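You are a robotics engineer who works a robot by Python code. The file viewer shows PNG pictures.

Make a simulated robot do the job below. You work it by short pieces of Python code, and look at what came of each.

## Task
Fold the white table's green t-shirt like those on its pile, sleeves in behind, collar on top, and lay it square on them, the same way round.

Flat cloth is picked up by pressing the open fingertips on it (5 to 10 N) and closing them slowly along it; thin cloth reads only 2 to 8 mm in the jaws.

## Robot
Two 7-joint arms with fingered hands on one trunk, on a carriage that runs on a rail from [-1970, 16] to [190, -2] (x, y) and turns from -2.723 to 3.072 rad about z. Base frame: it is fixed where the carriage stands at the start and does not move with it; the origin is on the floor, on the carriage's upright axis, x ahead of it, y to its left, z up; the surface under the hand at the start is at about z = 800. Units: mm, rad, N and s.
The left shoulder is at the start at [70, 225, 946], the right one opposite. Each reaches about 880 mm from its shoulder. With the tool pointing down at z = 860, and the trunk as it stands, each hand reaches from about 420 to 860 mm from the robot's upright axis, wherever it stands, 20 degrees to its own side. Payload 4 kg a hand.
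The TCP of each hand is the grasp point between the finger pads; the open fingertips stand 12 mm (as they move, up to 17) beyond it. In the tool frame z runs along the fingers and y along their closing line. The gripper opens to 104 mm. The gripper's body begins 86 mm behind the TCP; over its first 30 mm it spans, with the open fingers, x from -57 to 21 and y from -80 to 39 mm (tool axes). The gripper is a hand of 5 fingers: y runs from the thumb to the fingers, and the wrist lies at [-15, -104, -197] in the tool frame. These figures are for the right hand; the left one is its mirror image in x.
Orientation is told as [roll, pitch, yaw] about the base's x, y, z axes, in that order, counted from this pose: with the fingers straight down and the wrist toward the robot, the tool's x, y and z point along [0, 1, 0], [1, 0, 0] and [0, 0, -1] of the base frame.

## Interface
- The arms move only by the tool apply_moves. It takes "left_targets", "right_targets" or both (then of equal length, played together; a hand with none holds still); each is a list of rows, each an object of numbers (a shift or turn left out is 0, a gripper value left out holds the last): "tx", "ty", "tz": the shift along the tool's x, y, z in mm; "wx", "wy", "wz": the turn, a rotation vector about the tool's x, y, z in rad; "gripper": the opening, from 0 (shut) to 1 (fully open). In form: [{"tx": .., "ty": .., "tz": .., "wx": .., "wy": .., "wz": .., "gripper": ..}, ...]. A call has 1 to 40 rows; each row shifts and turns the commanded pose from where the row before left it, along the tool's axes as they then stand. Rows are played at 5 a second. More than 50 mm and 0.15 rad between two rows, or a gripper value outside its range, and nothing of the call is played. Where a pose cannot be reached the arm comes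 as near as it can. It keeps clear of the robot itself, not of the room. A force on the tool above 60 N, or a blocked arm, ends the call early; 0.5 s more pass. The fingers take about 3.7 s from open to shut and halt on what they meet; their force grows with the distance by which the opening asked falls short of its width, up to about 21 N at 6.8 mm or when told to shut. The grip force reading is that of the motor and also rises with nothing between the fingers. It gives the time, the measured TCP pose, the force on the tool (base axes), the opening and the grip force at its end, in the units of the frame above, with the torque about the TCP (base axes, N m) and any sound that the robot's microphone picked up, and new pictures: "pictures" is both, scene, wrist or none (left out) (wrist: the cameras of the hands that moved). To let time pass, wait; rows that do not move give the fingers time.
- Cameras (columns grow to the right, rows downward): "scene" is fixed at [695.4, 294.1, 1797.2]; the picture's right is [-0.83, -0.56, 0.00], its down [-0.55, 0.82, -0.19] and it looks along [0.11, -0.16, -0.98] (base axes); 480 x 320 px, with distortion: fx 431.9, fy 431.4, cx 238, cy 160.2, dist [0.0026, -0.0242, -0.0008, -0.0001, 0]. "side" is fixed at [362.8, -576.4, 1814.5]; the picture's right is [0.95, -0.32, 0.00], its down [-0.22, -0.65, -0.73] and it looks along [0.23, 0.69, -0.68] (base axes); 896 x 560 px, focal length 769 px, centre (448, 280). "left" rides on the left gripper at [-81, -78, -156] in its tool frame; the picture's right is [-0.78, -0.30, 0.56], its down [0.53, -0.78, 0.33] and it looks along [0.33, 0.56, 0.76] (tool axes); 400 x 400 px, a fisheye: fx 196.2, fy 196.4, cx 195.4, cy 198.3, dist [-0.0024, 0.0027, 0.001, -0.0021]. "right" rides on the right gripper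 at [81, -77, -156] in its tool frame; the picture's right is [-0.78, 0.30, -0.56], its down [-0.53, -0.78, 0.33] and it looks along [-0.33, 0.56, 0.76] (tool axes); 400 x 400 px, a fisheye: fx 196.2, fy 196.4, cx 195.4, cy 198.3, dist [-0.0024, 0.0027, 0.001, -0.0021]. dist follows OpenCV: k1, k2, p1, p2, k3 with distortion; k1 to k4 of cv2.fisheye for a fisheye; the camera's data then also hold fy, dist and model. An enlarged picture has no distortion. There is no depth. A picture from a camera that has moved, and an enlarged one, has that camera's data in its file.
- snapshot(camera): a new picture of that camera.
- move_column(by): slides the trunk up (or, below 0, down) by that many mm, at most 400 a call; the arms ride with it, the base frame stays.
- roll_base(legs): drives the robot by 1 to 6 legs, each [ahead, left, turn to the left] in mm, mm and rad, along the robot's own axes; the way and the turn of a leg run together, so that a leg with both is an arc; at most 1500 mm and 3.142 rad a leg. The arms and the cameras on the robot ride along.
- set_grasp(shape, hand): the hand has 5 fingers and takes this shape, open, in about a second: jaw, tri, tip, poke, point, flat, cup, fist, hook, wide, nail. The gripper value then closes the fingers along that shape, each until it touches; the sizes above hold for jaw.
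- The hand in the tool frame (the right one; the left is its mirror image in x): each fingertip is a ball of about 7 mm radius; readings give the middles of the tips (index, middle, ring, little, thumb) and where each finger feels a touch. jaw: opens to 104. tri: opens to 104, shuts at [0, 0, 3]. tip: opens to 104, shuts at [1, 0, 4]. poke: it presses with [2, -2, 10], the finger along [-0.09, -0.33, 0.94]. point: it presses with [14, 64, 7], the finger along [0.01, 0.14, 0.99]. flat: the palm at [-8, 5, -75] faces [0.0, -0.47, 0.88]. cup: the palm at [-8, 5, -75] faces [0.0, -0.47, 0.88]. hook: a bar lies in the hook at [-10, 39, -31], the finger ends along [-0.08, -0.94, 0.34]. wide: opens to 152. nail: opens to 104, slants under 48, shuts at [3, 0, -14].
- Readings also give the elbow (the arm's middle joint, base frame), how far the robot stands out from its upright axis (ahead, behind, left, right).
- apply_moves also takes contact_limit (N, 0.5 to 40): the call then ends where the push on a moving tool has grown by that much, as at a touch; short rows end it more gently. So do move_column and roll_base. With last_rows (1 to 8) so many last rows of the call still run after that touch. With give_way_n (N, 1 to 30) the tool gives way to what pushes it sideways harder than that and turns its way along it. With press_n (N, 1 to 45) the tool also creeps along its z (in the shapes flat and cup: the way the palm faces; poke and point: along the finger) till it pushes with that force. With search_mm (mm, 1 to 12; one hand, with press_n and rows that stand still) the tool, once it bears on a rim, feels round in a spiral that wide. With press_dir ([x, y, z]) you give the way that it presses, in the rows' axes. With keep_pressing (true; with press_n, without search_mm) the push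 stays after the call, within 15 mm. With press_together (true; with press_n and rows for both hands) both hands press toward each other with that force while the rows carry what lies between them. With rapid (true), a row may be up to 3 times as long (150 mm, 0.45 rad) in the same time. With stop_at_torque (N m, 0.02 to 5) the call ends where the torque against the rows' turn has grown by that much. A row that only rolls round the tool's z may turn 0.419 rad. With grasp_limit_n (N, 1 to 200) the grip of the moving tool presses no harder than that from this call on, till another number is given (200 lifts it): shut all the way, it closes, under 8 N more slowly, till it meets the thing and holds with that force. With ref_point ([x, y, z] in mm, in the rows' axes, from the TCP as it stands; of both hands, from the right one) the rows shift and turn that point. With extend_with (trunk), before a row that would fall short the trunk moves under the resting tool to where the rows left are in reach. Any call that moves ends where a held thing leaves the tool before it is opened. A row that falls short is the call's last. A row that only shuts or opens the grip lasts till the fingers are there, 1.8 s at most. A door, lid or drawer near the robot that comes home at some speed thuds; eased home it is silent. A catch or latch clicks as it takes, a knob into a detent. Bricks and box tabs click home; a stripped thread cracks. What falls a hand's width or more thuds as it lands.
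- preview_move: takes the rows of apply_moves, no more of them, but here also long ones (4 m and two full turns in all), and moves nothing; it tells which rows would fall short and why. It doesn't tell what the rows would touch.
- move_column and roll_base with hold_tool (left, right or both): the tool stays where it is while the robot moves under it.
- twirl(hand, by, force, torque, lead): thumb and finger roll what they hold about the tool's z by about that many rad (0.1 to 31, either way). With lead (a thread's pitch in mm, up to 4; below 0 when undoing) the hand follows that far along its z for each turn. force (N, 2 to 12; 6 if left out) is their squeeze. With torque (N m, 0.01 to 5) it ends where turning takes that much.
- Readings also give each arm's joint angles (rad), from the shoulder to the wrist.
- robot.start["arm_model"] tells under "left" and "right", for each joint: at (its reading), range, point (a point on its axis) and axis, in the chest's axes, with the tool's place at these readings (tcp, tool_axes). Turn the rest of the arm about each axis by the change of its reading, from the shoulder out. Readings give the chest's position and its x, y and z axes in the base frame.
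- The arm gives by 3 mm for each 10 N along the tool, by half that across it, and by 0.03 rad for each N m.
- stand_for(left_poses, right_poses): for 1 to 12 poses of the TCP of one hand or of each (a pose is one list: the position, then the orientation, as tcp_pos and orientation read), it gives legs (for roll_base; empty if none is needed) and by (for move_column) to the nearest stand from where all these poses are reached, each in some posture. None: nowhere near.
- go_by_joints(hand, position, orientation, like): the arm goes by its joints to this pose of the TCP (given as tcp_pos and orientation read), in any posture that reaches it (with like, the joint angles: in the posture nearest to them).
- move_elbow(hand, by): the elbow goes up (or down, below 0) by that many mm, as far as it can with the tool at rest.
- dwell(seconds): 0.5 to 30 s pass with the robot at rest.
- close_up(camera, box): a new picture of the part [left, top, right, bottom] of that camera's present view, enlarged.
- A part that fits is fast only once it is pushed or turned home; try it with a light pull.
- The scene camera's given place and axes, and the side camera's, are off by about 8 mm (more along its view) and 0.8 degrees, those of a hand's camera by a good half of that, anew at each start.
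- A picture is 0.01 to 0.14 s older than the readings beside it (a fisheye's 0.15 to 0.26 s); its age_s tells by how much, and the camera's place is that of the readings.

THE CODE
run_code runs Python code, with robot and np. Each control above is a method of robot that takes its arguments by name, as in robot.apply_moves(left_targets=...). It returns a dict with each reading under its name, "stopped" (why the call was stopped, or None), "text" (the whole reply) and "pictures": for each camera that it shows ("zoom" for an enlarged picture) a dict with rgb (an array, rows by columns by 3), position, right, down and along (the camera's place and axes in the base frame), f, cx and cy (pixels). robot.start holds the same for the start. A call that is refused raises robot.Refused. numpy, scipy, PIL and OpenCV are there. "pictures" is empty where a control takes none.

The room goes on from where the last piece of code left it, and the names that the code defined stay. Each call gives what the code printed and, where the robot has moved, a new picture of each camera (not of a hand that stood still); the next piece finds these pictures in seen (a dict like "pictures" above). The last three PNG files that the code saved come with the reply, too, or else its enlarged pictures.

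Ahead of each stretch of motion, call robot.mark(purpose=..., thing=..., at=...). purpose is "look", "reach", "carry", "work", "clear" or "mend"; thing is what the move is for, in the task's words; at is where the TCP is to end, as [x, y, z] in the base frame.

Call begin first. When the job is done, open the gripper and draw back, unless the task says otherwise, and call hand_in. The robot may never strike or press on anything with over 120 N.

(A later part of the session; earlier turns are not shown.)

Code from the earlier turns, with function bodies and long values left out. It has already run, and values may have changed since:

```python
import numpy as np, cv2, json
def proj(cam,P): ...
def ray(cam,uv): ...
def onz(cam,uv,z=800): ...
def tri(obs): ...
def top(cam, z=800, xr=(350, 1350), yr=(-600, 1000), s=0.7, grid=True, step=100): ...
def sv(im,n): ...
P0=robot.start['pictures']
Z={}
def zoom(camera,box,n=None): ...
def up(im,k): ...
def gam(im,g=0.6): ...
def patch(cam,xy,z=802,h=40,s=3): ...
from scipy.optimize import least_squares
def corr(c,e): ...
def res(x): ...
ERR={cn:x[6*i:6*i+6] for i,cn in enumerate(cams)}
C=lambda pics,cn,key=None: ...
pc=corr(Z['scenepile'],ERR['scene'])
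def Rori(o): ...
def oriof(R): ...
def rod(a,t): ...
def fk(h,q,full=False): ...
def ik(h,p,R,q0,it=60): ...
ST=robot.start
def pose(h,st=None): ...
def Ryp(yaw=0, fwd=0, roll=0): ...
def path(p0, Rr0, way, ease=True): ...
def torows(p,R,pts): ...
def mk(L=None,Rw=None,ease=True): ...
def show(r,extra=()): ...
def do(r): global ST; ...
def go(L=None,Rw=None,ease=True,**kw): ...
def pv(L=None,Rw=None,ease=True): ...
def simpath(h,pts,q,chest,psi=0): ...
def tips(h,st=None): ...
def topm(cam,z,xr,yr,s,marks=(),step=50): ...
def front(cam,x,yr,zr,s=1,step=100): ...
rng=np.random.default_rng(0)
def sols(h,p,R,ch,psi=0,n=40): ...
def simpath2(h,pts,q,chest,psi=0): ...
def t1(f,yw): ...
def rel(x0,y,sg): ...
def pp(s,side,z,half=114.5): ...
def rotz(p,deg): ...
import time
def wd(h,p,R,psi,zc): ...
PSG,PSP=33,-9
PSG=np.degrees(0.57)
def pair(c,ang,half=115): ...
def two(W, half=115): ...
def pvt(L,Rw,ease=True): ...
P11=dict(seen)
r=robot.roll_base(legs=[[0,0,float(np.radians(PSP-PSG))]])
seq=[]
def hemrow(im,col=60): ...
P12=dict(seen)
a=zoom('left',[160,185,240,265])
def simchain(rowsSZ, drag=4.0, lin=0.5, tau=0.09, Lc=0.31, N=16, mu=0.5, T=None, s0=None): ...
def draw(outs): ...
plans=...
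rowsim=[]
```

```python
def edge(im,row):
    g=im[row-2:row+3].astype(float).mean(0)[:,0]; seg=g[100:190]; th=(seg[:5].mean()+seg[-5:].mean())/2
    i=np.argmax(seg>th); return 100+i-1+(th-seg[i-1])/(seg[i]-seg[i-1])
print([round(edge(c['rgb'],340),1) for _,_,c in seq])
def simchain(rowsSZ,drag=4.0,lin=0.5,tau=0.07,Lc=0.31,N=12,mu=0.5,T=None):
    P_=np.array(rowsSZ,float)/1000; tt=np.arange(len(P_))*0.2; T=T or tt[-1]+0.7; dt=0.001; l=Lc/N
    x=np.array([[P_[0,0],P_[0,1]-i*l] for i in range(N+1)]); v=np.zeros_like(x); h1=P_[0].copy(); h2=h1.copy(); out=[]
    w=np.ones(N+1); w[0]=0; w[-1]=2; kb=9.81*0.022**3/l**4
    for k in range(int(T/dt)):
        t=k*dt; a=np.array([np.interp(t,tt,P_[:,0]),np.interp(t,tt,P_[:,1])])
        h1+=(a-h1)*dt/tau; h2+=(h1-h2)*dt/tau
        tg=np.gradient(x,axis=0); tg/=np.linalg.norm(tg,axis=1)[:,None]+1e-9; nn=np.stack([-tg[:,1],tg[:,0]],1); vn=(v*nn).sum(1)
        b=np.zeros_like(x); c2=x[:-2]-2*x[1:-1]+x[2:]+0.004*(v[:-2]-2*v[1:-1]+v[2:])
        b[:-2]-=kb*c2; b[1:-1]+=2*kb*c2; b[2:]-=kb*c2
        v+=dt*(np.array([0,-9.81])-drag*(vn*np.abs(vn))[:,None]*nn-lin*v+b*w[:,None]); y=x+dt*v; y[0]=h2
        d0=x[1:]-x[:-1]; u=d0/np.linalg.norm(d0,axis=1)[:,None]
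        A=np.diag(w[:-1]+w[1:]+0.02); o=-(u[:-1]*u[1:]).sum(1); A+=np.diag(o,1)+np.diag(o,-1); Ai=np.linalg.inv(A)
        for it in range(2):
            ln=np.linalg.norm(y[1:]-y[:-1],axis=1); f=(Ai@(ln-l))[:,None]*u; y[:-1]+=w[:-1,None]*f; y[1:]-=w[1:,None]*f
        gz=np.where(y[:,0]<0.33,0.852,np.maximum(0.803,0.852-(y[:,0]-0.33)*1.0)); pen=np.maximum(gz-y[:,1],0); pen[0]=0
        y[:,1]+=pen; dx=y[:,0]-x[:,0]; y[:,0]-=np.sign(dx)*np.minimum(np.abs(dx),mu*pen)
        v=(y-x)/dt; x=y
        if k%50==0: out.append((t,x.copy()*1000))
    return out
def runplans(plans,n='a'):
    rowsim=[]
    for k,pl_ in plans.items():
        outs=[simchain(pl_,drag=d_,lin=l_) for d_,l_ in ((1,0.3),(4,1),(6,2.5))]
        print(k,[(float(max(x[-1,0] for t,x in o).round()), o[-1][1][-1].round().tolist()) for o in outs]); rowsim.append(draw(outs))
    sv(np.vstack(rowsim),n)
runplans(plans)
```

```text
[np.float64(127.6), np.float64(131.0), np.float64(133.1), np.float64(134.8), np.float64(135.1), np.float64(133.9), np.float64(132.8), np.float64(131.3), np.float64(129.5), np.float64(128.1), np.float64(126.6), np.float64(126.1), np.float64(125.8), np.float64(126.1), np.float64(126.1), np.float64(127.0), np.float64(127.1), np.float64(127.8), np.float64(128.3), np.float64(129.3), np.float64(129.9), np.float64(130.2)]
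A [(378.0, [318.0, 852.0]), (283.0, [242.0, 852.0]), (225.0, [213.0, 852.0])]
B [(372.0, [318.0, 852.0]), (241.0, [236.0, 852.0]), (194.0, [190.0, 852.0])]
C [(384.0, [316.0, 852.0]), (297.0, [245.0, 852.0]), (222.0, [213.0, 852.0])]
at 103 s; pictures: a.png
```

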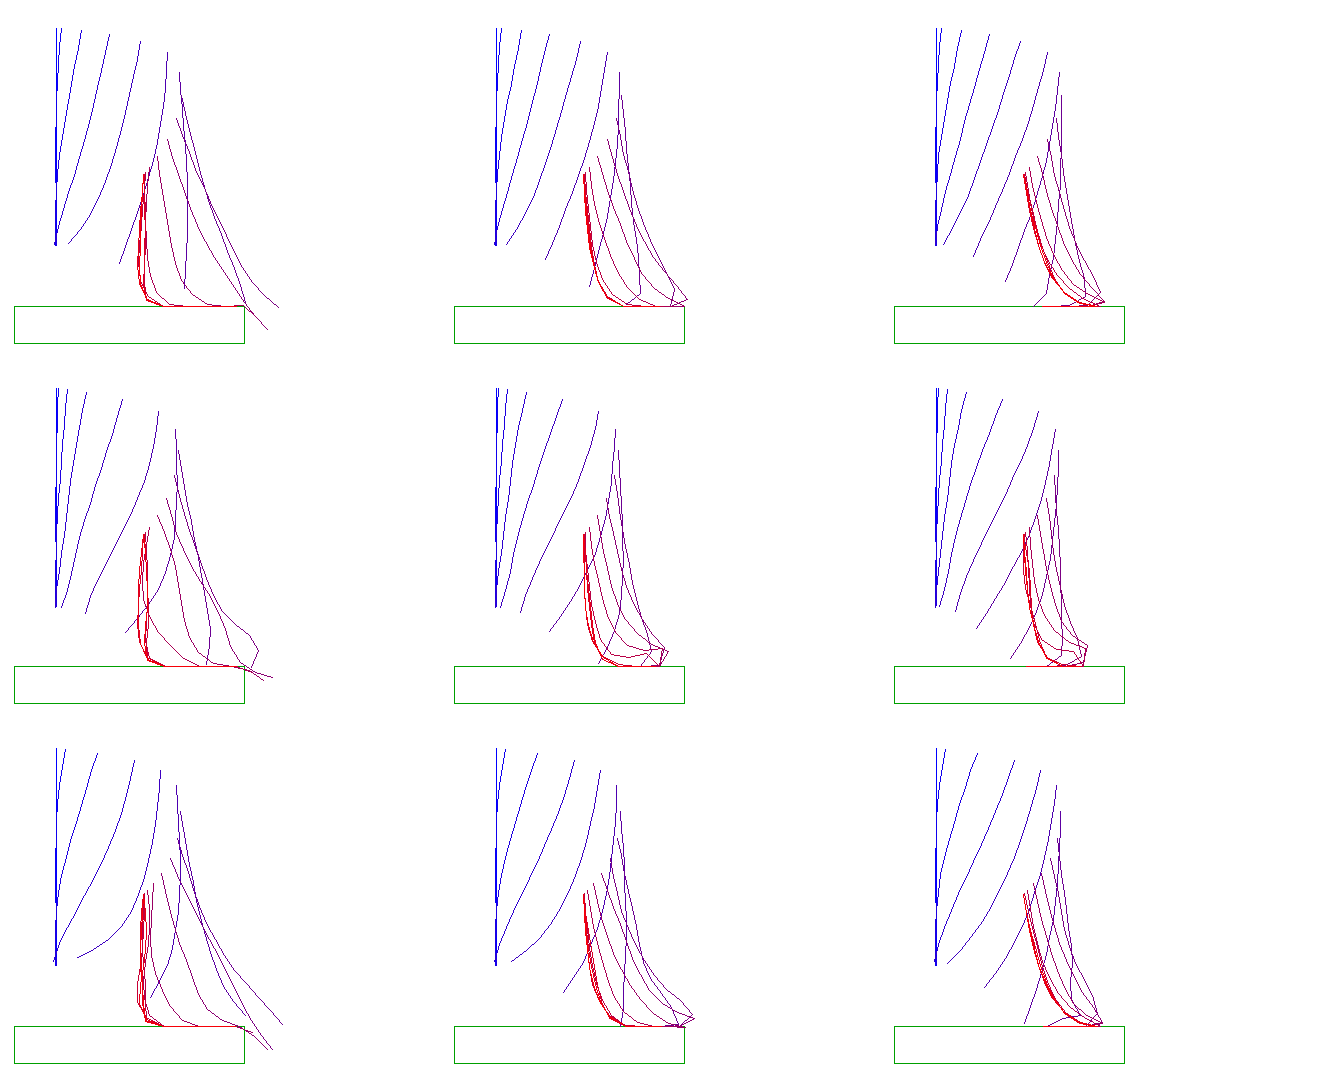

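```python
e0=[edge(robot.snapshot(camera='right')['pictures']['right']['rgb'],340) for i in range(3)]; print(e0,edge(P12['right']['rgb'],340))
y=np.array([edge(c['rgb'],340) for _,_,c in seq]); k=np.arange(len(y))
f=lambda p:p[0]+p[1]*np.exp(-p[2]*k)*np.cos(p[3]*k+p[4])-y
so=least_squares(f,[129,8,0.08,0.35,-1.5]); print(so.x,so.cost,'zeta',so.x[2]/np.hypot(so.x[2],so.x[3]))
PSP=np.degrees(-0.159); AX=np.array([189,-1.5,0])
for z in (1230,1150):
  for f_ in (45,55):
    for tl,tr in ((-8,-6),(-15,-12),(-20,-20),(-25,-25)):
        out=[]
        for h,sd_,tw in (('left',1,tl),('right',-1,tr)):
            out.append([max(s_ for s_ in range(100,400,2) if wd(h,pp(s_,sd_,z),Ryp(14.5+tw,f_),PSP,1197)<=lim) for lim in (640,652)])
        print(z,f_,tl,tr,out)
```

```text
[np.float64(127.24807692307692), np.float64(127.28461538461538), np.float64(127.148)] 130.44883720930233
[128.425   9.471   0.096   0.366  -1.638] 0.812993403389168 zeta 0.253030129260931
1230 45 -8 -6 [[256, 276], [228, 242]]
1230 45 -15 -12 [[282, 300], [242, 256]]
1230 45 -20 -20 [[296, 314], [254, 268]]
1230 45 -25 -25 [[306, 322], [258, 270]]
1230 55 -8 -6 [[274, 294], [242, 258]]
1230 55 -15 -12 [[300, 318], [256, 270]]
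1230 55 -20 -20 [[314, 332], [268, 282]]
1230 55 -25 -25 [[324, 340], [272, 286]]
1150 45 -8 -6 [[268, 288], [236, 252]]
1150 45 -15 -12 [[294, 312], [250, 264]]
1150 45 -20 -20 [[306, 324], [262, 276]]
1150 45 -25 -25 [[316, 334], [266, 280]]
1150 55 -8 -6 [[278, 298], [246, 260]]
1150 55 -15 -12 [[304, 322], [260, 274]]
1150 55 -20 -20 [[318, 334], [270, 284]]
1150 55 -25 -25 [[326, 344], [274, 288]]
at 103 s; pictures: none, as the robot has not moved
```

```python
def simb(PL,drag,lin,tau=0.07,Lc=0.31,N=10,mu=0.5,extra=0.5,dt=0.002,c=0.022,keep=False):
    PL=np.array(PL,float)/1000; B,K,_=PL.shape; l=Lc/N; T=(K-1)*0.2+extra
    x=np.repeat(PL[:,:1],N+1,1).copy(); x[:,:,1]-=np.arange(N+1)*l; v=np.zeros_like(x); h1=PL[:,0].copy(); h2=h1.copy()
    w=np.ones(N+1); w[0]=0; w[-1]=2; kb=9.81*c**3/l**4; I=np.arange(N); out=[]; drag=np.reshape(drag,(-1,1)); lin=np.reshape(lin,(-1,1,1))
    for k in range(int(T/dt)):
        t=k*dt/0.2; i=min(int(t),K-2); u_=min(t-i,1); a=PL[:,i]*(1-u_)+PL[:,i+1]*u_
        h1+=(a-h1)*dt/tau; h2+=(h1-h2)*dt/tau
        tg=np.gradient(x,axis=1); tg/=np.linalg.norm(tg,axis=2)[...,None]+1e-9; nn=np.stack([-tg[...,1],tg[...,0]],2); vn=(v*nn).sum(2)
        b=np.zeros_like(x); z_=x+0.004*v; c2=z_[:,:-2]-2*z_[:,1:-1]+z_[:,2:]
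        b[:,:-2]-=kb*c2; b[:,1:-1]+=2*kb*c2; b[:,2:]-=kb*c2
        v=v+dt*(np.array([0,-9.81])-(drag*vn*np.abs(vn))[...,None]*nn-lin*v+b*w[:,None]); y=x+dt*v; y[:,0]=h2
        d0=x[:,1:]-x[:,:-1]; u=d0/np.linalg.norm(d0,axis=2)[...,None]
        A=np.zeros((B,N,N)); A[:,I,I]=w[:-1]+w[1:]+0.02; o=-(u[:,:-1]*u[:,1:]).sum(2); A[:,I[:-1],I[1:]]=o; A[:,I[1:],I[:-1]]=o
        ln=np.linalg.norm(y[:,1:]-y[:,:-1],axis=2); f=np.linalg.solve(A,(ln-l)[...,None])*u; y[:,:-1]+=w[:-1,None]*f; y[:,1:]-=w[1:,None]*f
        gz=np.where(y[...,0]<0.33,0.852,np.maximum(0.803,0.852-(y[...,0]-0.33))); pen=np.maximum(gz-y[...,1],0); pen[:,0]=0
        y[...,1]+=pen; dx=y[...,0]-x[...,0]; y[...,0]-=np.sign(dx)*np.minimum(np.abs(dx),mu*pen)
        v=(y-x)/dt; x=y
        if k%25==0: out.append(x.copy()*1000)
    return np.array(out)
# free overshoot, no landing
cands={'ramp185':[(60,1300),(160,1300),(265,1300)]+[(265,1300)]*5,
 'fast205':[(60,1300),(120,1300),(265,1300)]+[(265,1300)]*5,
 'from-30':[(-30,1300),(118,1300),(265,1300)]+[(265,1300)]*5,
 'from-100':[(-100,1300),(0,1300),(130,1300),(265,1300)]+[(265,1300)]*4,
 'pump':[(60,1300),(-10,1300),(-30,1300),(118,1300),(265,1300)]+[(265,1300)]*3,
 'up':[(60,1300),(160,1330),(265,1430)]+[(265,1430)]*5,
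 'dipup':[(0,1330),(130,1290),(250,1370),(270,1420)]+[(270,1420)]*4}
for dr,li in ((0,3.5),(2,3.5),(4,3.5),(3,1.5)):
    o=simb(list(cands.values()),dr,li)
    print(dr,li,{k:(int(o[:,i,-1,0].max()),round(0.05*int(o[:,i,-1,0].argmax()),2)) for i,k in enumerate(cands)})
```

```text
0 3.5 {'ramp185': (348, 0.85), 'fast205': (356, 0.85), 'from-30': (379, 0.85), 'from-100': (372, 1.0), 'pump': (392, 1.25), 'up': (342, 0.85), 'dipup': (357, 0.85)}
2 3.5 {'ramp185': (328, 0.85), 'fast205': (332, 0.9), 'from-30': (344, 0.85), 'from-100': (342, 1.05), 'pump': (349, 1.25), 'up': (326, 0.85), 'dipup': (333, 0.85)}
4 3.5 {'ramp185': (314, 0.9), 'fast205': (316, 0.9), 'from-30': (324, 0.9), 'from-100': (323, 1.1), 'pump': (326, 1.3), 'up': (313, 0.85), 'dipup': (320, 0.9)}
3 1.5 {'ramp185': (354, 0.85), 'fast205': (360, 0.85), 'from-30': (375, 0.85), 'from-100': (367, 1.05), 'pump': (384, 1.25), 'up': (353, 0.85), 'dipup': (361, 0.85)}
at 103 s; pictures: none, as the robot has not moved
```

```python
t0=time.time()
VAR=[(0,3.5,0.06),(3,3.5,0.06),(3,3.5,0.10),(2,2.0,0.08)]
def build(X,smax=285):
    B=len(X); PL=np.zeros((B,9,2)); PL[:,0]=(60,1250); PL[:,1:7]=X.reshape(B,6,2); PL[:,7]=(185,1040); PL[:,8]=(165,1020)
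    PL[:,:,0]=np.clip(PL[:,:,0],30,smax); PL[:,:,1]=np.clip(PL[:,:,1],1020,1290)
    for i in range(1,7):
        d=PL[:,i]-PL[:,i-1]; n=np.linalg.norm(d,axis=1); lim=np.where(PL[:,i,0]>230,100,125); PL[:,i]=PL[:,i-1]+d*np.minimum(1,lim/(n+1e-9))[:,None]
    return PL
def score(PL):
    S=[]
    for dr,li,ta in VAR:
        o=simb(PL,dr,li,tau=ta,extra=0.3,dt=0.0025); fin=o[-1]; tail=fin[:,-1,0]
        tuck=np.maximum(fin[:,-4:-1,0]-fin[:,-3:,0]+20,0).sum(1)
        early=(np.maximum(852+30-o[:,:,-1,1],0)*(o[:,:,-1,0]<285)*(np.gradient(o[:,:,-1,0],axis=0)>3)).max(0)
        S.append(np.minimum(o[-6:,:,-1,0].max(0),345)-2*tuck-1.5*early)
    S=np.nan_to_num(np.array(S)); return S
mu_=np.array([(130,1235),(215,1220),(285,1210),(285,1200),(270,1150),(230,1085)],float).ravel(); sg_=np.full(12,25.)
for it in range(7):
    X=mu_+sg_*rng.standard_normal((150,12)); X[0]=mu_; PL=build(X); S=score(PL); sc=S.mean(0)*0.5+S.min(0)*0.5
    el=np.argsort(-sc)[:20]; E=PL[el,1:7].reshape(20,12); mu_=E.mean(0); sg_=E.std(0)+3
    print(it,sc[el[0]].round(),S[:,el[0]].round(),PL[el[0],1:7].round().tolist(),round(time.time()-t0))
    if time.time()-t0>50: break
print(mu_.reshape(6,2).round(),sg_.reshape(6,2).round())
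```

```text
0 338.0 [338. 342. 344. 335.] [[89.0, 1215.0], [209.0, 1227.0], [285.0, 1171.0], [285.0, 1211.0], [248.0, 1121.0], [244.0, 1074.0]] 1
1 340.0 [345. 342. 341. 339.] [[87.0, 1248.0], [185.0, 1230.0], [277.0, 1191.0], [285.0, 1233.0], [278.0, 1133.0], [230.0, 1075.0]] 3
2 344.0 [345. 343. 345. 344.] [[79.0, 1271.0], [204.0, 1273.0], [284.0, 1213.0], [285.0, 1216.0], [259.0, 1119.0], [239.0, 1082.0]] 4
3 345.0 [345. 345. 345. 345.] [[68.0, 1215.0], [178.0, 1275.0], [262.0, 1221.0], [282.0, 1217.0], [256.0, 1125.0], [268.0, 1069.0]] 5
4 345.0 [345. 345. 345. 345.] [[82.0, 1214.0], [200.0, 1253.0], [274.0, 1211.0], [285.0, 1227.0], [227.0, 1121.0], [223.0, 1032.0]] 6
5 345.0 [345. 345. 345. 345.] [[49.0, 1223.0], [162.0, 1275.0], [246.0, 1219.0], [285.0, 1240.0], [252.0, 1146.0], [262.0, 1058.0]] 8
6 345.0 [345. 345. 345. 345.] [[90.0, 1243.0], [191.0, 1237.0], [285.0, 1223.0], [285.0, 1211.0], [257.0, 1118.0], [242.0, 1053.0]] 9
[[  60. 1229.]
 [ 171. 1232.]
 [ 265. 1212.]
 [ 283. 1223.]
 [ 260. 1134.]
 [ 248. 1072.]] [[21. 28.]
 [14. 25.]
 [14. 19.]
 [ 5. 16.]
 [14. 14.]
 [21. 18.]]
at 103 s; pictures: none, as the robot has not moved
```

```python
ptL=np.array([847,-251,850.])
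print('letter L',tri([(Z['rp4'],proj(Z['rp4'],ptL)),(pc,(232/2,88/2))]))
zl=corr(zoom('left',[270,290,380,400]),ERR['left']); zr=corr(zoom('right',[30,310,120,400]),ERR['right'])
def outline(im,xr,yr,s):
    pts=[pp(0,1,0,139),pp(320,1,0,139),pp(320,-1,0,139),pp(0,-1,0,139)]
    cv2.polylines(im,[np.array([[(yr[1]-p[1])*s,(xr[1]-p[0])*s] for p in pts]).astype(int)],True,(255,0,255),1); return im
xr,yr=(680,1180),(-550,-100)
sv(gam(np.hstack([outline(top(c,851,xr,yr,1.0,step=50),xr,yr,1.0) for c in (zl,zr,Z['rp4'])])),'b')
SW=[(60,1250),(62,1245),(66,1238),(78,1232),(170,1226),(258,1218),(273,1215),(260,1135),(232,1072),(200,1046),(185,1038)]
outs=[]
for dr,li,ta in VAR[:3]:
    o=simb([SW],dr,li,tau=ta,extra=0.4)[:,0]; outs.append([(0.05*i+1e-3,x) for i,x in enumerate(o)]); print(o[:,-1,0].max().round(),o[-1,-1].round())
sv(draw(outs),'a')
def swingrows(SW,f0=42,f1=54,tl=(-8,-12),tr=(-6,-20),nr=4):
    Ls=[];Rs=[]
    for i,(s_,z) in enumerate(SW[1:],1):
        u=min(1,i/nr); hf=115-1.5*u
        Ls.append((pp(s_,1,z,hf),Ryp(14.5+tl[0]+(tl[1]-tl[0])*u,f0+(f1-f0)*u),None)); Rs.append((pp(s_,-1,z,hf),Ryp(14.5+tr[0]+(tr[1]-tr[0])*u,f0+(f1-f0)*u),None))
    return Ls,Rs
Ls,Rs=swingrows(SW)
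ex=lambda sd_,tw:[(pp(110,sd_,975,113.5),Ryp(14.5+tw,48),None),(pp(60,sd_,920,113.5),Ryp(14.5+tw,42),None),(pp(22,sd_,878,113.5),Ryp(14.5-8,35),None),(pp(-20,sd_,878,113.5),Ryp(14.5-8,35),None)]
print(robot.preview_move(left_targets=torows(*pose('left'),Ls+ex(1,-10)),right_targets=torows(*pose('right'),Rs+ex(-1,-12)))['text'])
```

```text
letter L (array([ 846.579, -244.705,  856.824]), [np.float64(0.6384338410265012), np.float64(0.6392153747327465)])
347.0 [306. 852.]
318.0 [259. 852.]
359.0 [352. 830.]
every row is in reach
left fingertips at the last pose, as now bent (base frame): [[737.0, -262.0, 883.0], [730.0, -248.0, 882.0], [723.0, -232.0, 881.0], [716.0, -217.0, 892.0], [721.0, -267.0, 876.0]]
right fingertips at the last pose, as now bent (base frame): [[791.0, -474.0, 882.0], [794.0, -489.0, 883.0], [790.0, -507.0, 883.0], [784.0, -522.0, 893.0], [776.0, -483.0, 876.0]]
at 103 s; pictures: scene, side, b.png, a.png
```

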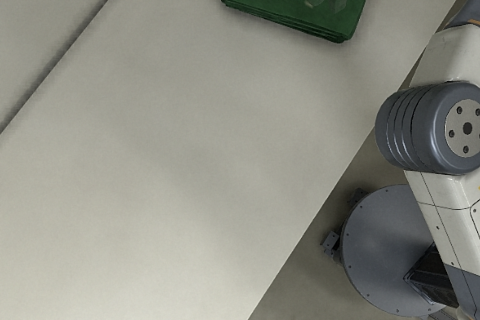

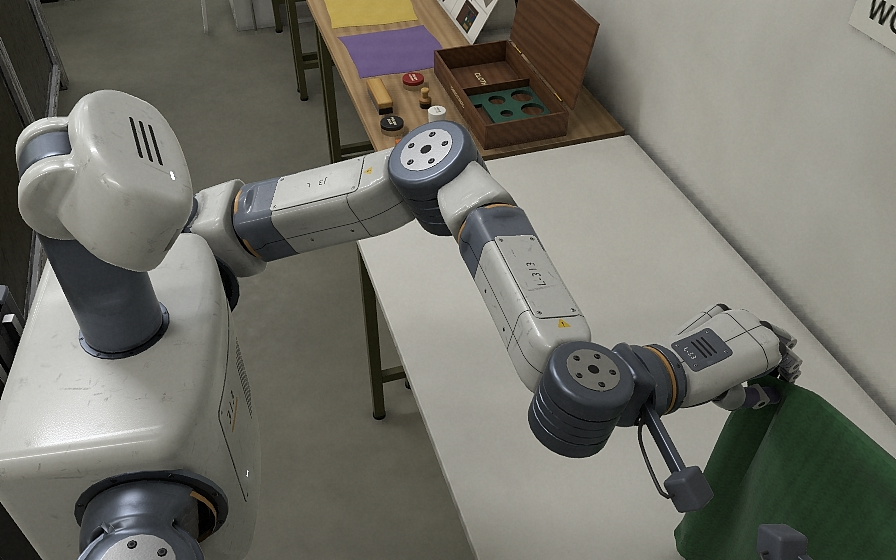

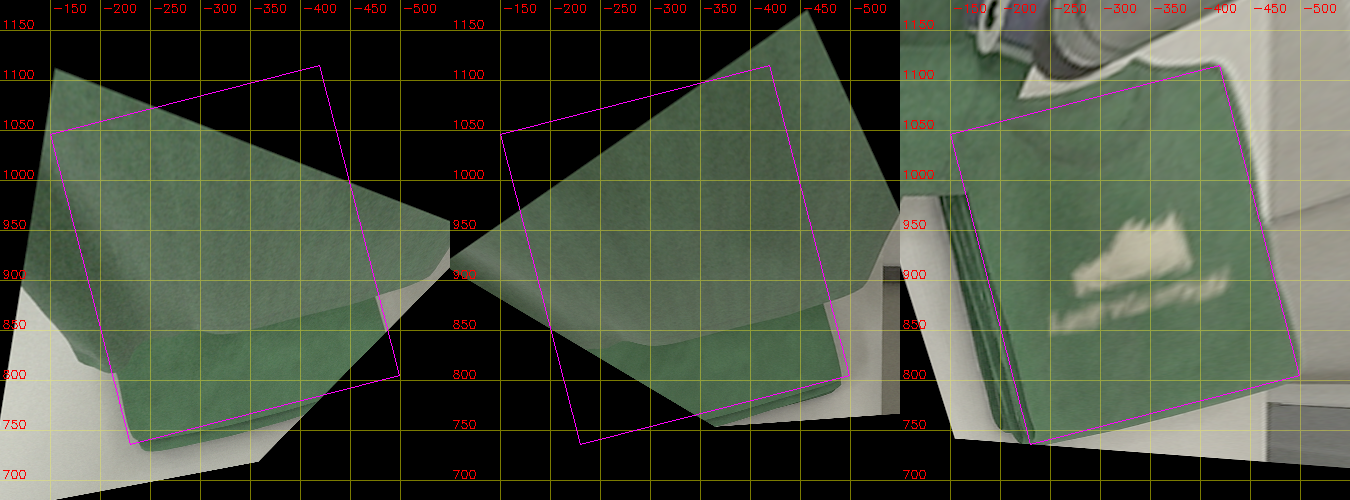

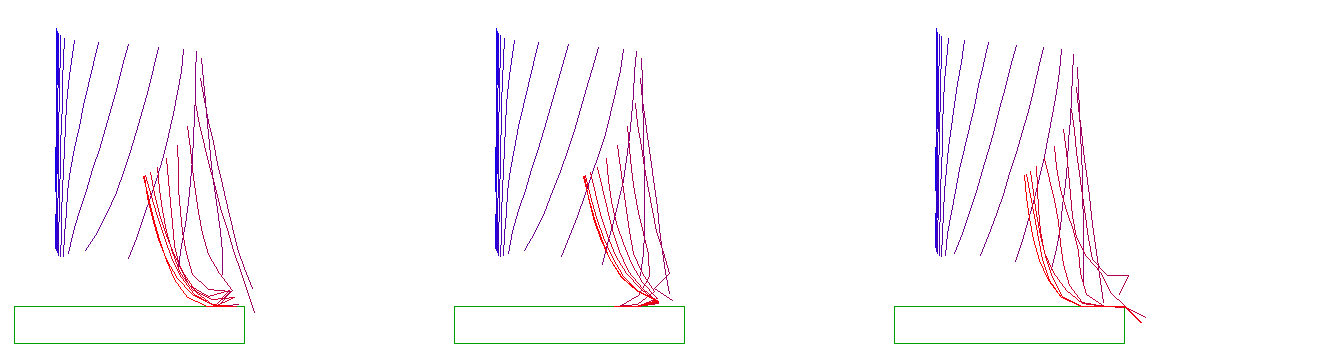

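```python
def simb(PL,drag,lin,tau=0.07,Lc=0.31,N=14,mu=0.5,extra=0.5,dt=0.001,c=0.024):
    PL=np.array(PL,float)/1000; B,K,_=PL.shape; l=Lc/N; T=(K-1)*0.2+extra
    x=np.repeat(PL[:,:1],N+1,1).copy(); x[:,:,1]-=np.arange(N+1)*l; v=np.zeros_like(x); h1=PL[:,0].copy(); h2=h1.copy()
    w=np.ones(N+1); w[0]=0; w[-1]=2; kb=9.81*c**3/l**4; I=np.arange(N); out=[]; ke=int(round(0.05/dt)); lam=np.zeros((B,N,1))
    for k in range(int(T/dt)):
        t=k*dt/0.2; i=min(int(t),K-2); u_=min(t-i,1); a=PL[:,i]*(1-u_)+PL[:,i+1]*u_
        h1+=(a-h1)*dt/tau; h2+=(h1-h2)*dt/tau
        tg=np.gradient(x,axis=1); tg/=np.linalg.norm(tg,axis=2)[...,None]+1e-9; nn=np.stack([-tg[...,1],tg[...,0]],2); vn=(v*nn).sum(2)
        b=np.zeros_like(x); z_=x+0.01*v; c2=z_[:,:-2]-2*z_[:,1:-1]+z_[:,2:]
        b[:,:-2]-=kb*c2; b[:,1:-1]+=2*kb*c2; b[:,2:]-=kb*c2
        d0=x[:,1:]-x[:,:-1]; u=d0/np.linalg.norm(d0,axis=2)[...,None]
        ft=lam*u/dt**2; b[:,:-1]+=ft; b[:,1:]-=ft
        gz=np.where(x[...,0]<0.33,0.855,np.maximum(0.803,0.855-(x[...,0]-0.33))); pen=gz-x[...,1]
        Fn=np.where(pen>0,np.maximum(2e4*pen-120*v[...,1],0),0)*w
        v=v+dt*(np.array([0,-9.81])-(drag*vn*np.abs(vn))[...,None]*nn-lin*v+b*w[:,None]); v[...,1]+=dt*Fn
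        v[...,0]-=np.sign(v[...,0])*np.minimum(np.abs(v[...,0]),mu*Fn*dt); y=x+dt*v; y[:,0]=h2
        A=np.zeros((B,N,N)); A[:,I,I]=w[:-1]+w[1:]+0.05; o=-(u[:,:-1]*u[:,1:]).sum(2); A[:,I[:-1],I[1:]]=o; A[:,I[1:],I[:-1]]=o
        ln=np.linalg.norm(y[:,1:]-y[:,:-1],axis=2); dl=np.linalg.solve(A,(ln-l)[...,None]-0.05*lam); lam=lam+dl; f=dl*u; y[:,:-1]+=w[:-1,None]*f; y[:,1:]-=w[1:,None]*f
        v=(y-x)/dt; x=y
        if k%ke==0: out.append(x.copy()*1000)
    return np.array(out)
head=[(66,1238),(78,1232),(170,1226),(258,1218),(273,1215)]
plans={'a':head+[(260,1135),(232,1072),(200,1046),(185,1038)],
       'b':head+[(262,1155),(235,1105),(200,1065),(175,1038)],
       'c':head+[(250,1150),(215,1100),(185,1062),(165,1038)],
       'd':[(66,1238),(66,1232),(160,1226),(273,1218),(273,1212),(255,1140),(220,1085),(190,1055),(170,1038)]}
cols=[]
for dr,li,ta,mu in ((0,3.5,0.06,0.5),(3,3.5,0.06,0.8),(3,3.5,0.10,0.5),(2,2,0.08,0.8)):
    o=simb(list(plans.values()),dr,li,tau=ta,mu=mu,extra=0.4)
    print({k:(int(o[:,i,-1,0].max()),int(o[-1,i,-1,0])) for i,k in enumerate(plans)})
    cols.append(np.vstack([draw([[(0.05*j+1e-3,x) for j,x in enumerate(o[:,i])]])[20:340,:340] for i in range(4)]))
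sv(np.hstack(cols),'a')
```

```text
{'a': (347, 343), 'b': (344, 328), 'c': (344, 315), 'd': (368, 334)}
{'a': (329, 329), 'b': (321, 308), 'c': (345, 330), 'd': (334, 322)}
{'a': (309, 306), 'b': (329, 328), 'c': (327, 323), 'd': (329, 329)}
{'a': (345, 342), 'b': (343, 326), 'c': (343, 314), 'd': (361, 336)}
at 103 s; pictures: a.png
```

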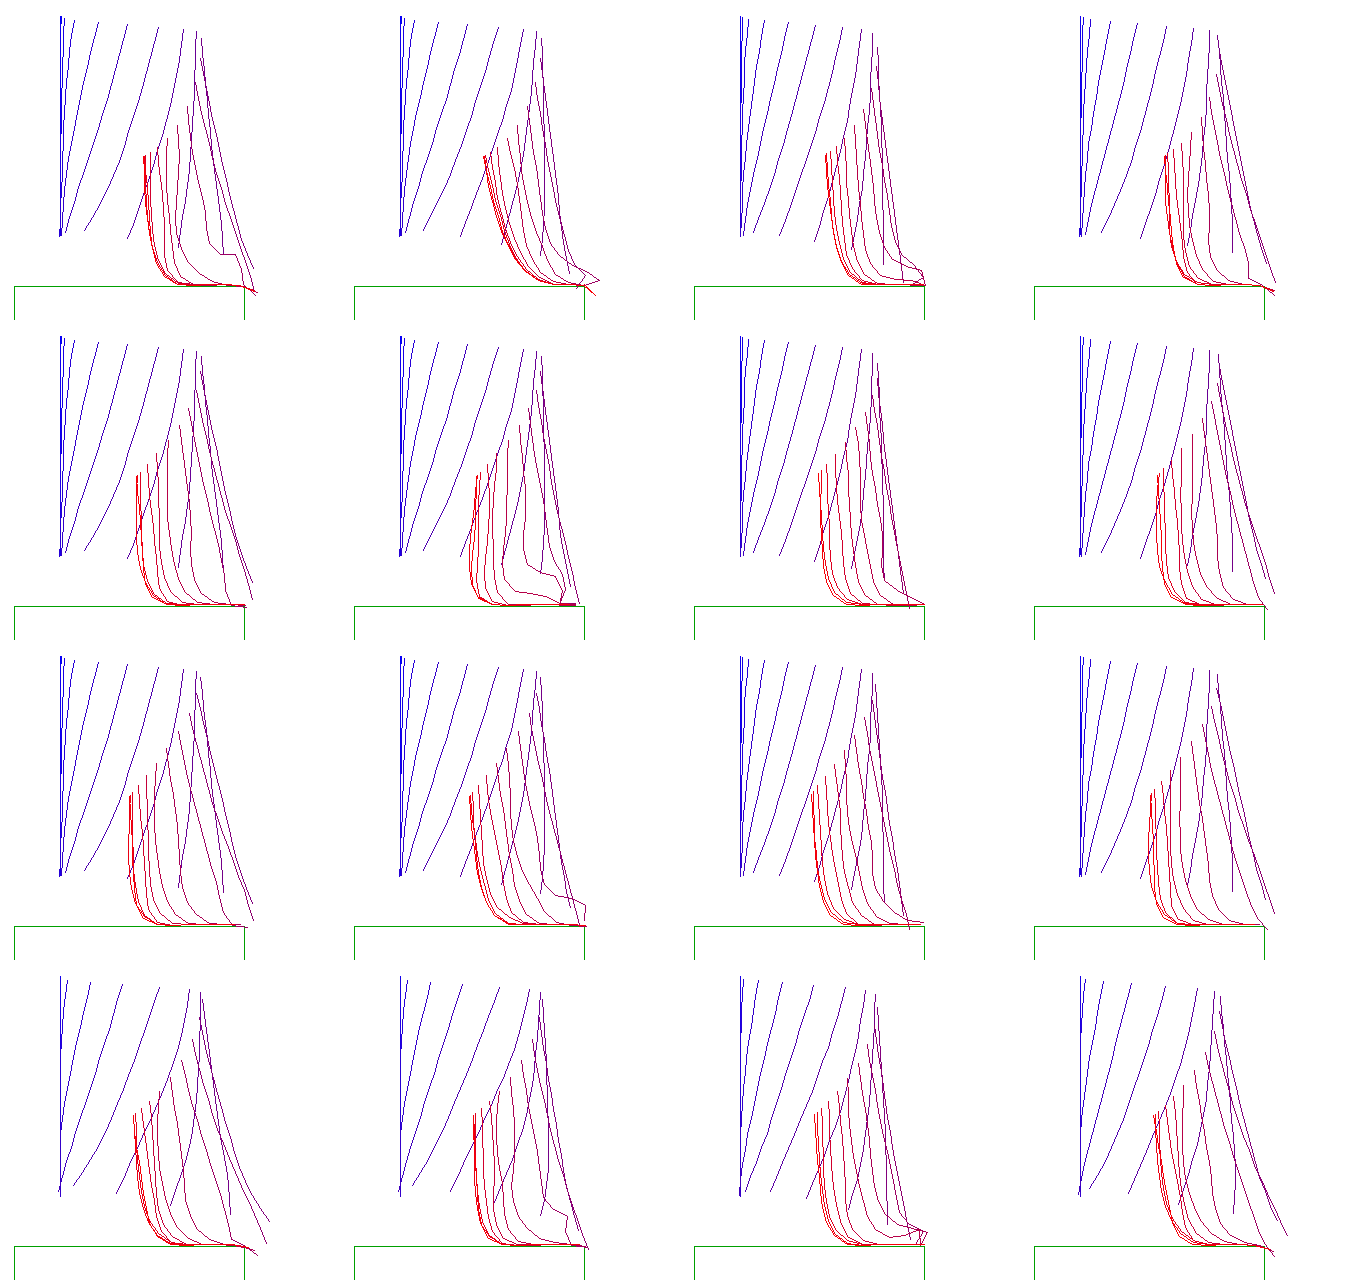

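```python
SW=[(60,1250),(59,1245),(59,1238),(62,1232),(160,1226),(272,1218),(275,1212),(256,1140),(221,1085),(190,1055),(170,1040)]
Ls,Rs=swingrows(SW,nr=3)
lt,rt=torows(*pose('left'),Ls),torows(*pose('right'),Rs)
t=robot.preview_move(left_targets=lt,right_targets=rt)['text'].split('left fingertips')[0]; print(t)
if t.startswith('every'):
    robot.mark(purpose='carry',thing='folded green t-shirt onto the pile',at=[float(x) for x in pp(25,-1,878)])
    r=do(robot.apply_moves(left_targets=lt,right_targets=rt,rapid=True))
    print(r['left_fingertips'],r['right_fingertips'])
    time.sleep(1.0)
    sv(gam(zoom('side',[660,400,896,560])['rgb'],0.5),'b')
```

```text
every row is in reach

t 106.0 stopped None
left [906.0, -212.8, 1040.5] [  0.4 -54.    2.3] F [0.3, -0.5, -0.2] w 5.9 gf 21.0 q [1.326, -0.108, -1.613, 1.094, -0.246, -1.433, 1.695] el [606.0, 100.0, 1115.0]
right [962.6, -432.9, 1040.4] [  0.3 -54.1  -5.8] F [-0.5, 0.5, -0.1] w 7.9 gf 21.2 q [0.848, 0.534, -0.543, 1.196, 0.082, -0.269, 0.667] el [426.0, -435.0, 1013.0]
chest [188.9, -1.6, 1197.3] [185.8, -0.8, -0.161]
["left joints allow a turn about the tool's z of: [1.571, -0.524]", "right joints allow a turn about the tool's z of: [1.047, -1.745]"]
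[[-3.9, 15.6, 4.9], [10.7, 10.1, 3.2], [27.8, 4.9, 0.2], [43.4, 7.3, -12.6], [-7.5, -2.4, 1.3]] [[5.3, 12.5, 3.7], [-10.9, 15.5, 5.6], [-28.1, 9.8, 0.7], [-41.7, 8.6, -11.5], [-4.3, -3.8, 0.5]]
at 107 s; pictures: scene, right, left, side, b.png
```

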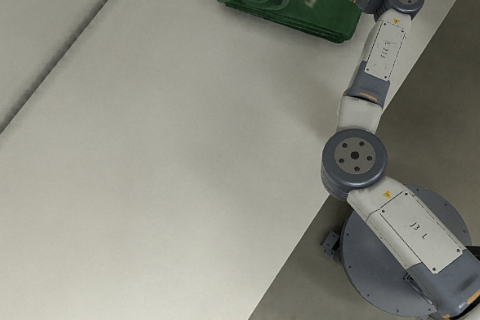

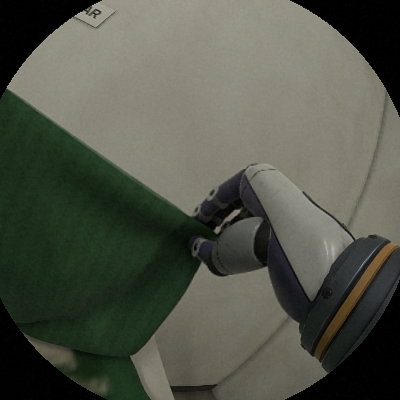

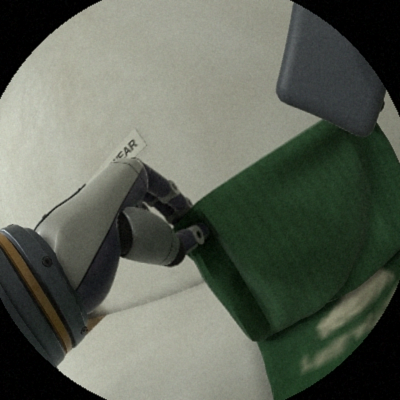

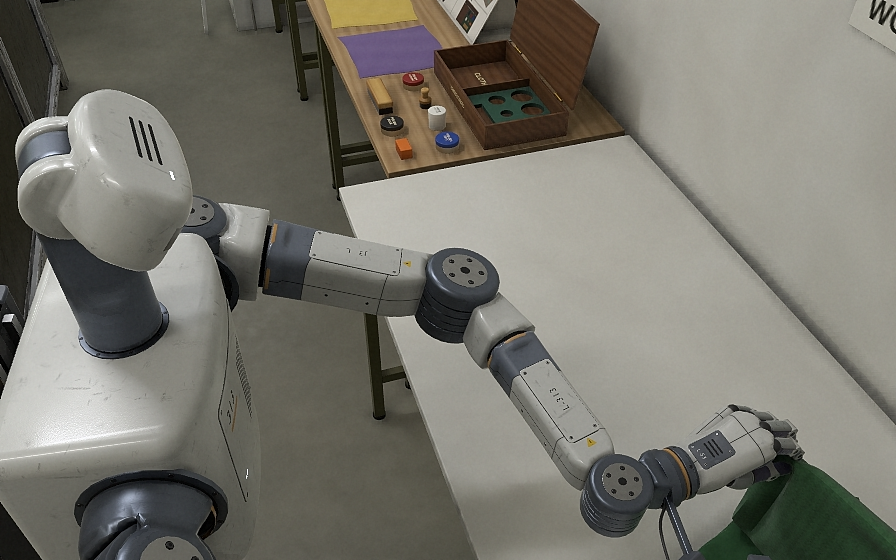

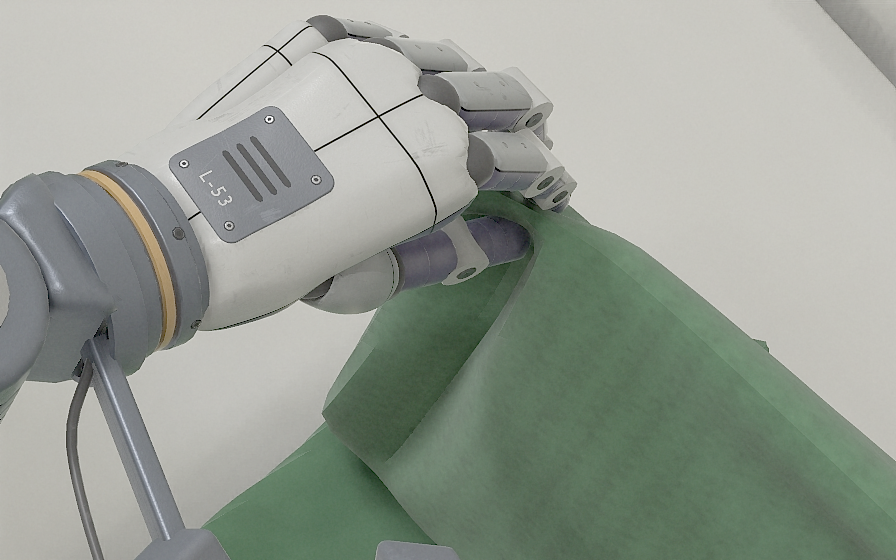

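```python
P13=dict(seen)
zs=corr(zoom('scene',[205,0,295,60]),ERR['scene']); sv(gam(up(zs['rgb'],2),0.5),'a')
xr,yr=(800,1150),(-350,-80)
sv(gam(np.hstack([outline(top(c,860,xr,yr,2,step=50),xr,yr,2) for c in (zs,C(P0,'scene'))]),0.5),'b')
xr,yr=(700,1150),(-550,-100)
sv(gam(np.hstack([outline(top(C(P13,c),858,xr,yr,1.3,step=50),xr,yr,1.3) for c in ('left','right')]),0.5),'c')
```

```text
at 107 s; pictures: a.png, b.png, c.png
```

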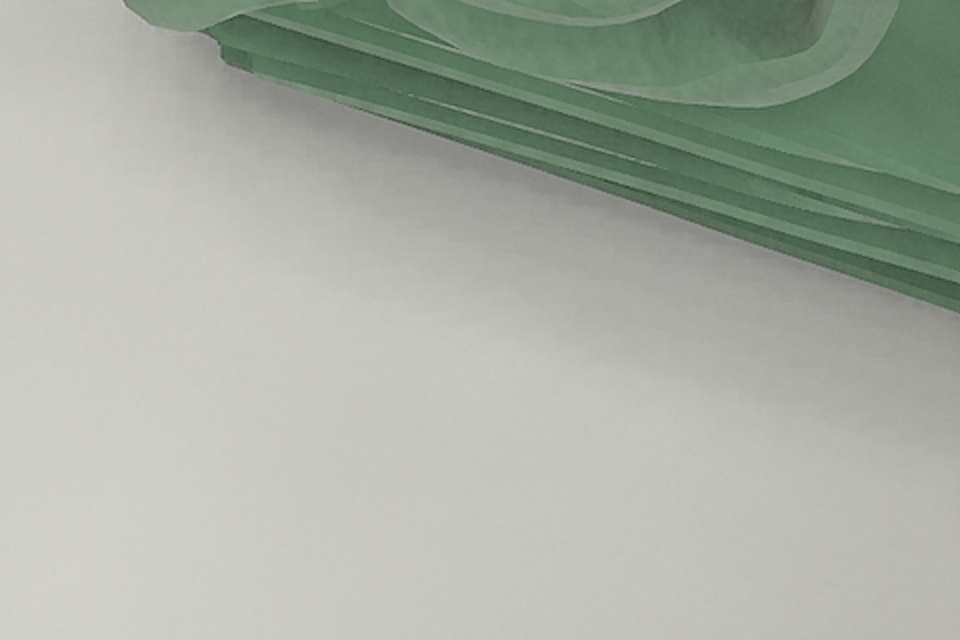

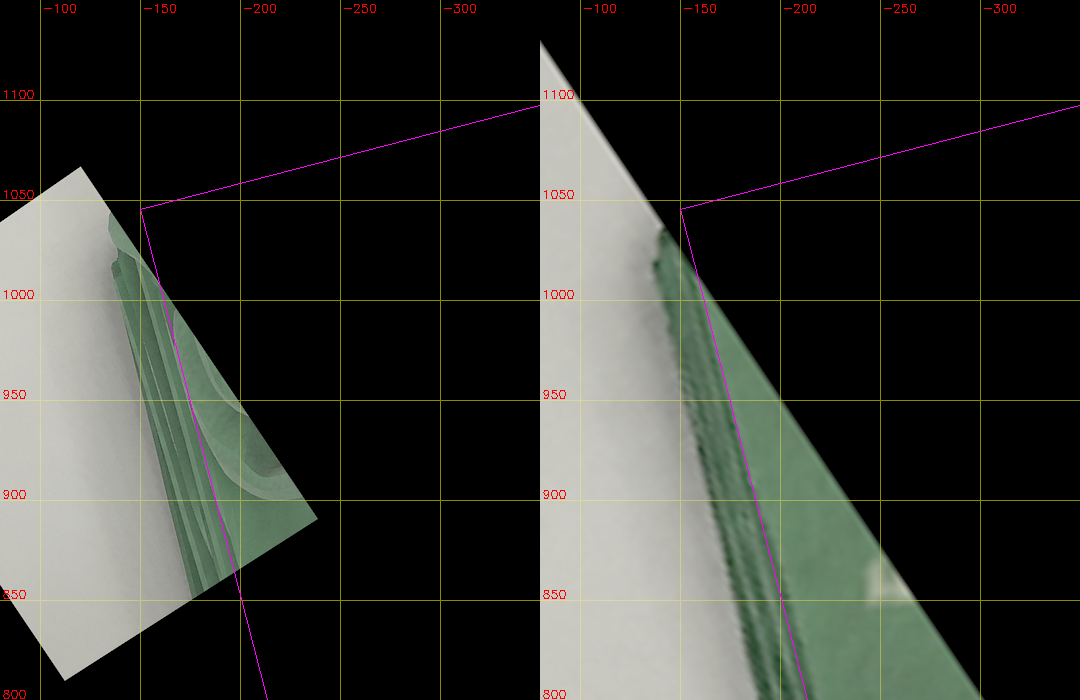

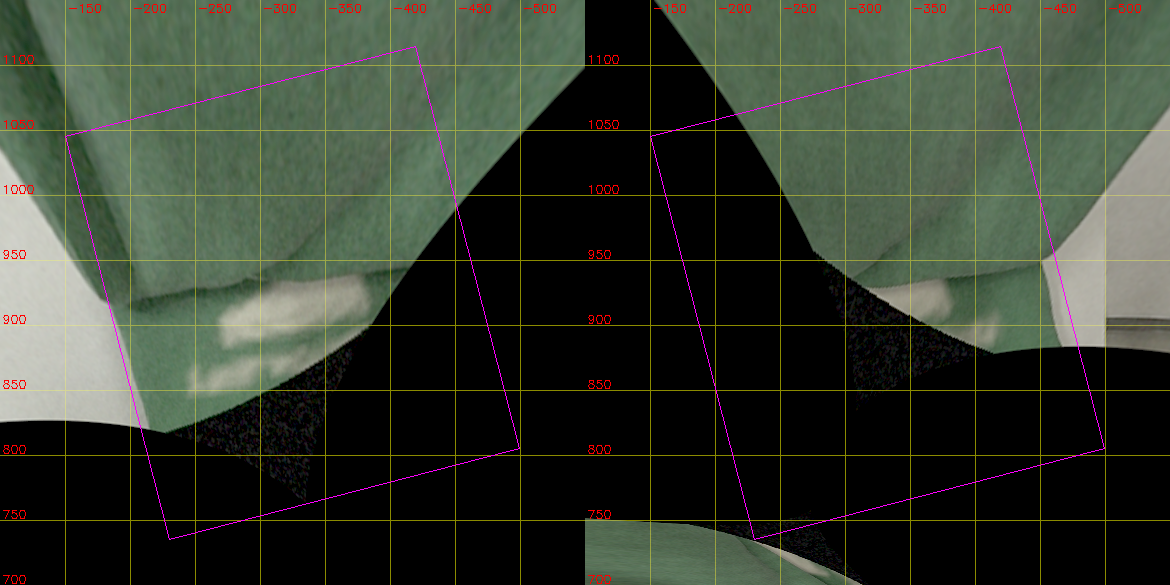

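```python
print(onz(C(P13,'side'),(862,497),870),onz(C(P13,'side'),(862,497),855))
def lay(W):
    # (rows, sL, sR, z, pitch, twistL, twistR[, grip])
    L=[(w[0],pp(w[1],1,w[3],114),Ryp(14.5+w[5],w[4]),w[7] if len(w)>7 else None) for w in W]
    Rw=[(w[0],pp(w[2],-1,w[3],114),Ryp(14.5+w[6],w[4]),w[7] if len(w)>7 else None) for w in W]
    return L,Rw
L,Rw=lay([(5,108,92,982,50,-10,-14),(5,52,32,925,46,-8,-8)])
t=pvt(L,Rw); print(t)
if t.startswith('every'):
    r=go(L,Rw)
    sv(gam(zoom('side',[660,400,896,560])['rgb'],0.5),'b')
    zs=corr(zoom('scene',[200,0,380,120]),ERR['scene']); sv(gam(up(zs['rgb'],2),0.5),'a')
```

```text
[1095.576 -216.695  870.   ] [1107.186 -210.938  855.   ]
every row is in reach

t 109.2 stopped None
left [791.5, -241.5, 925.0] [ -0.6 -46.3   6.7] F [0.7, -0.6, 0.2] w 5.9 gf 20.4 q [1.066, -0.234, -1.62, 1.131, -0.344, -1.667, 1.728] el [560.0, 66.0, 1039.0]
right [829.6, -467.7, 925.2] [ -0.6 -46.1   6.7] F [0.0, 0.5, 0.1] w 7.6 gf 21.4 q [0.586, 0.963, -0.742, 1.431, 0.344, -0.002, 0.735] el [301.0, -523.0, 1034.0]
chest [188.7, -1.6, 1197.0] [185.7, -0.8, -0.161]
["left joints allow a turn about the tool's z of: [2.967, -0.175]", "right joints allow a turn about the tool's z of: [1.571, -4.887]"]
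at 109 s; pictures: scene, right, left, side, b.png, a.png
```

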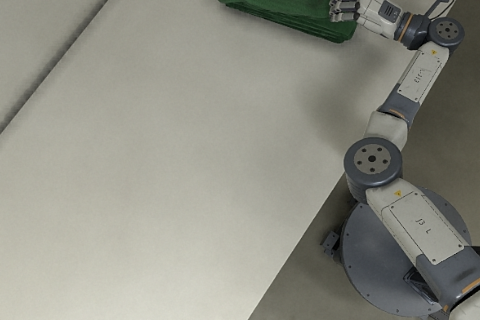

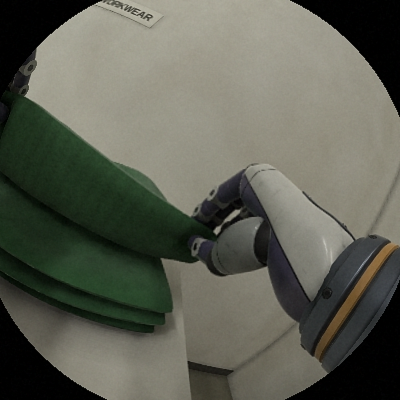

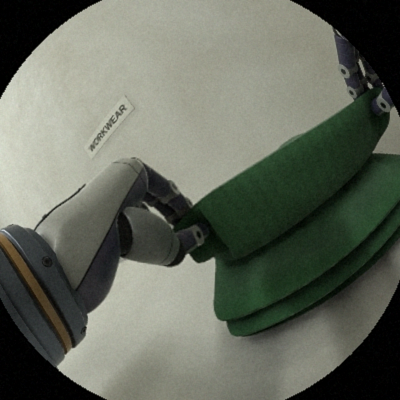

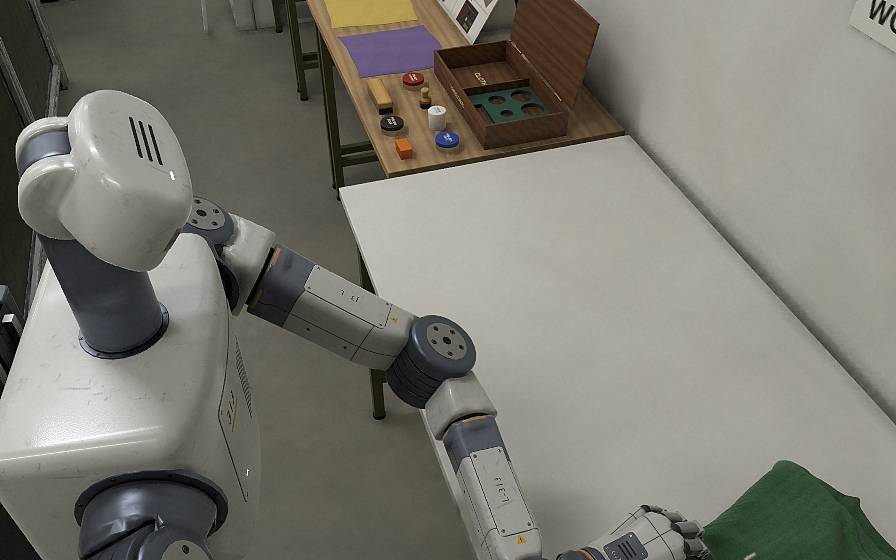

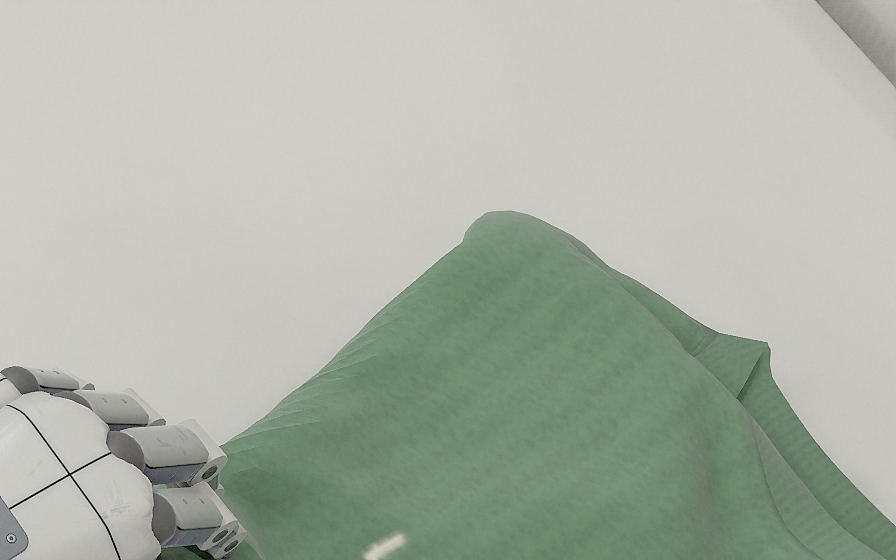

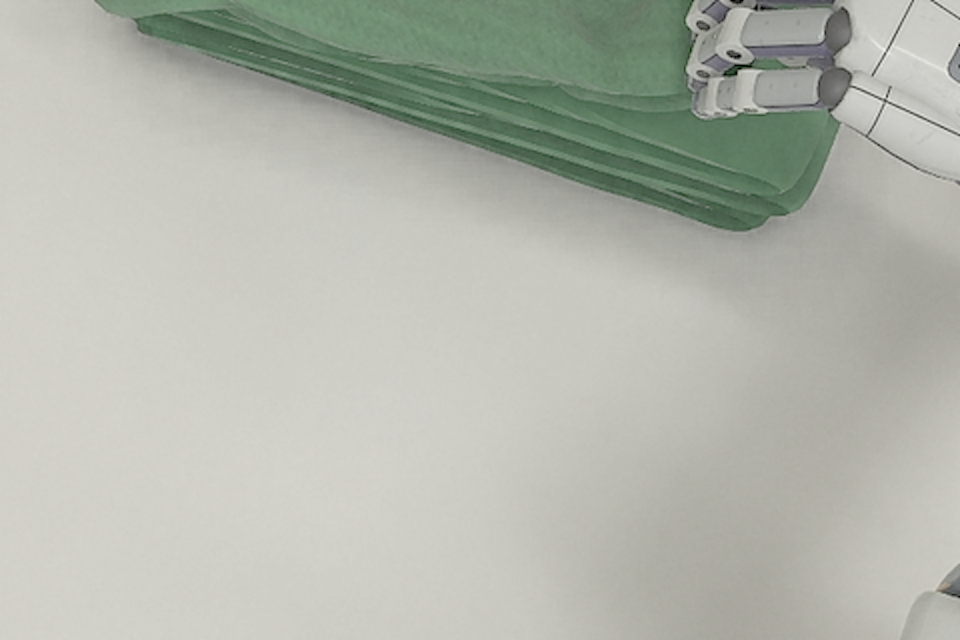

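```python
P14=dict(seen)
a=zoom('right',[0,90,230,320]); b=zoom('left',[170,90,400,320])
sv(gam(np.hstack([up(b['rgb'],1.6),up(a['rgb'],1.6)]),0.5),'a')
zs2=corr(zoom('scene',[205,0,285,53]),ERR['scene']); sv(gam(up(zs2['rgb'],2),0.5),'b')
zd=corr(zoom('side',[746,460,896,554]),ERR['side']); sv(gam(zd['rgb'],0.5),'c')
```

```text
at 110 s; pictures: a.png, b.png, c.png
```

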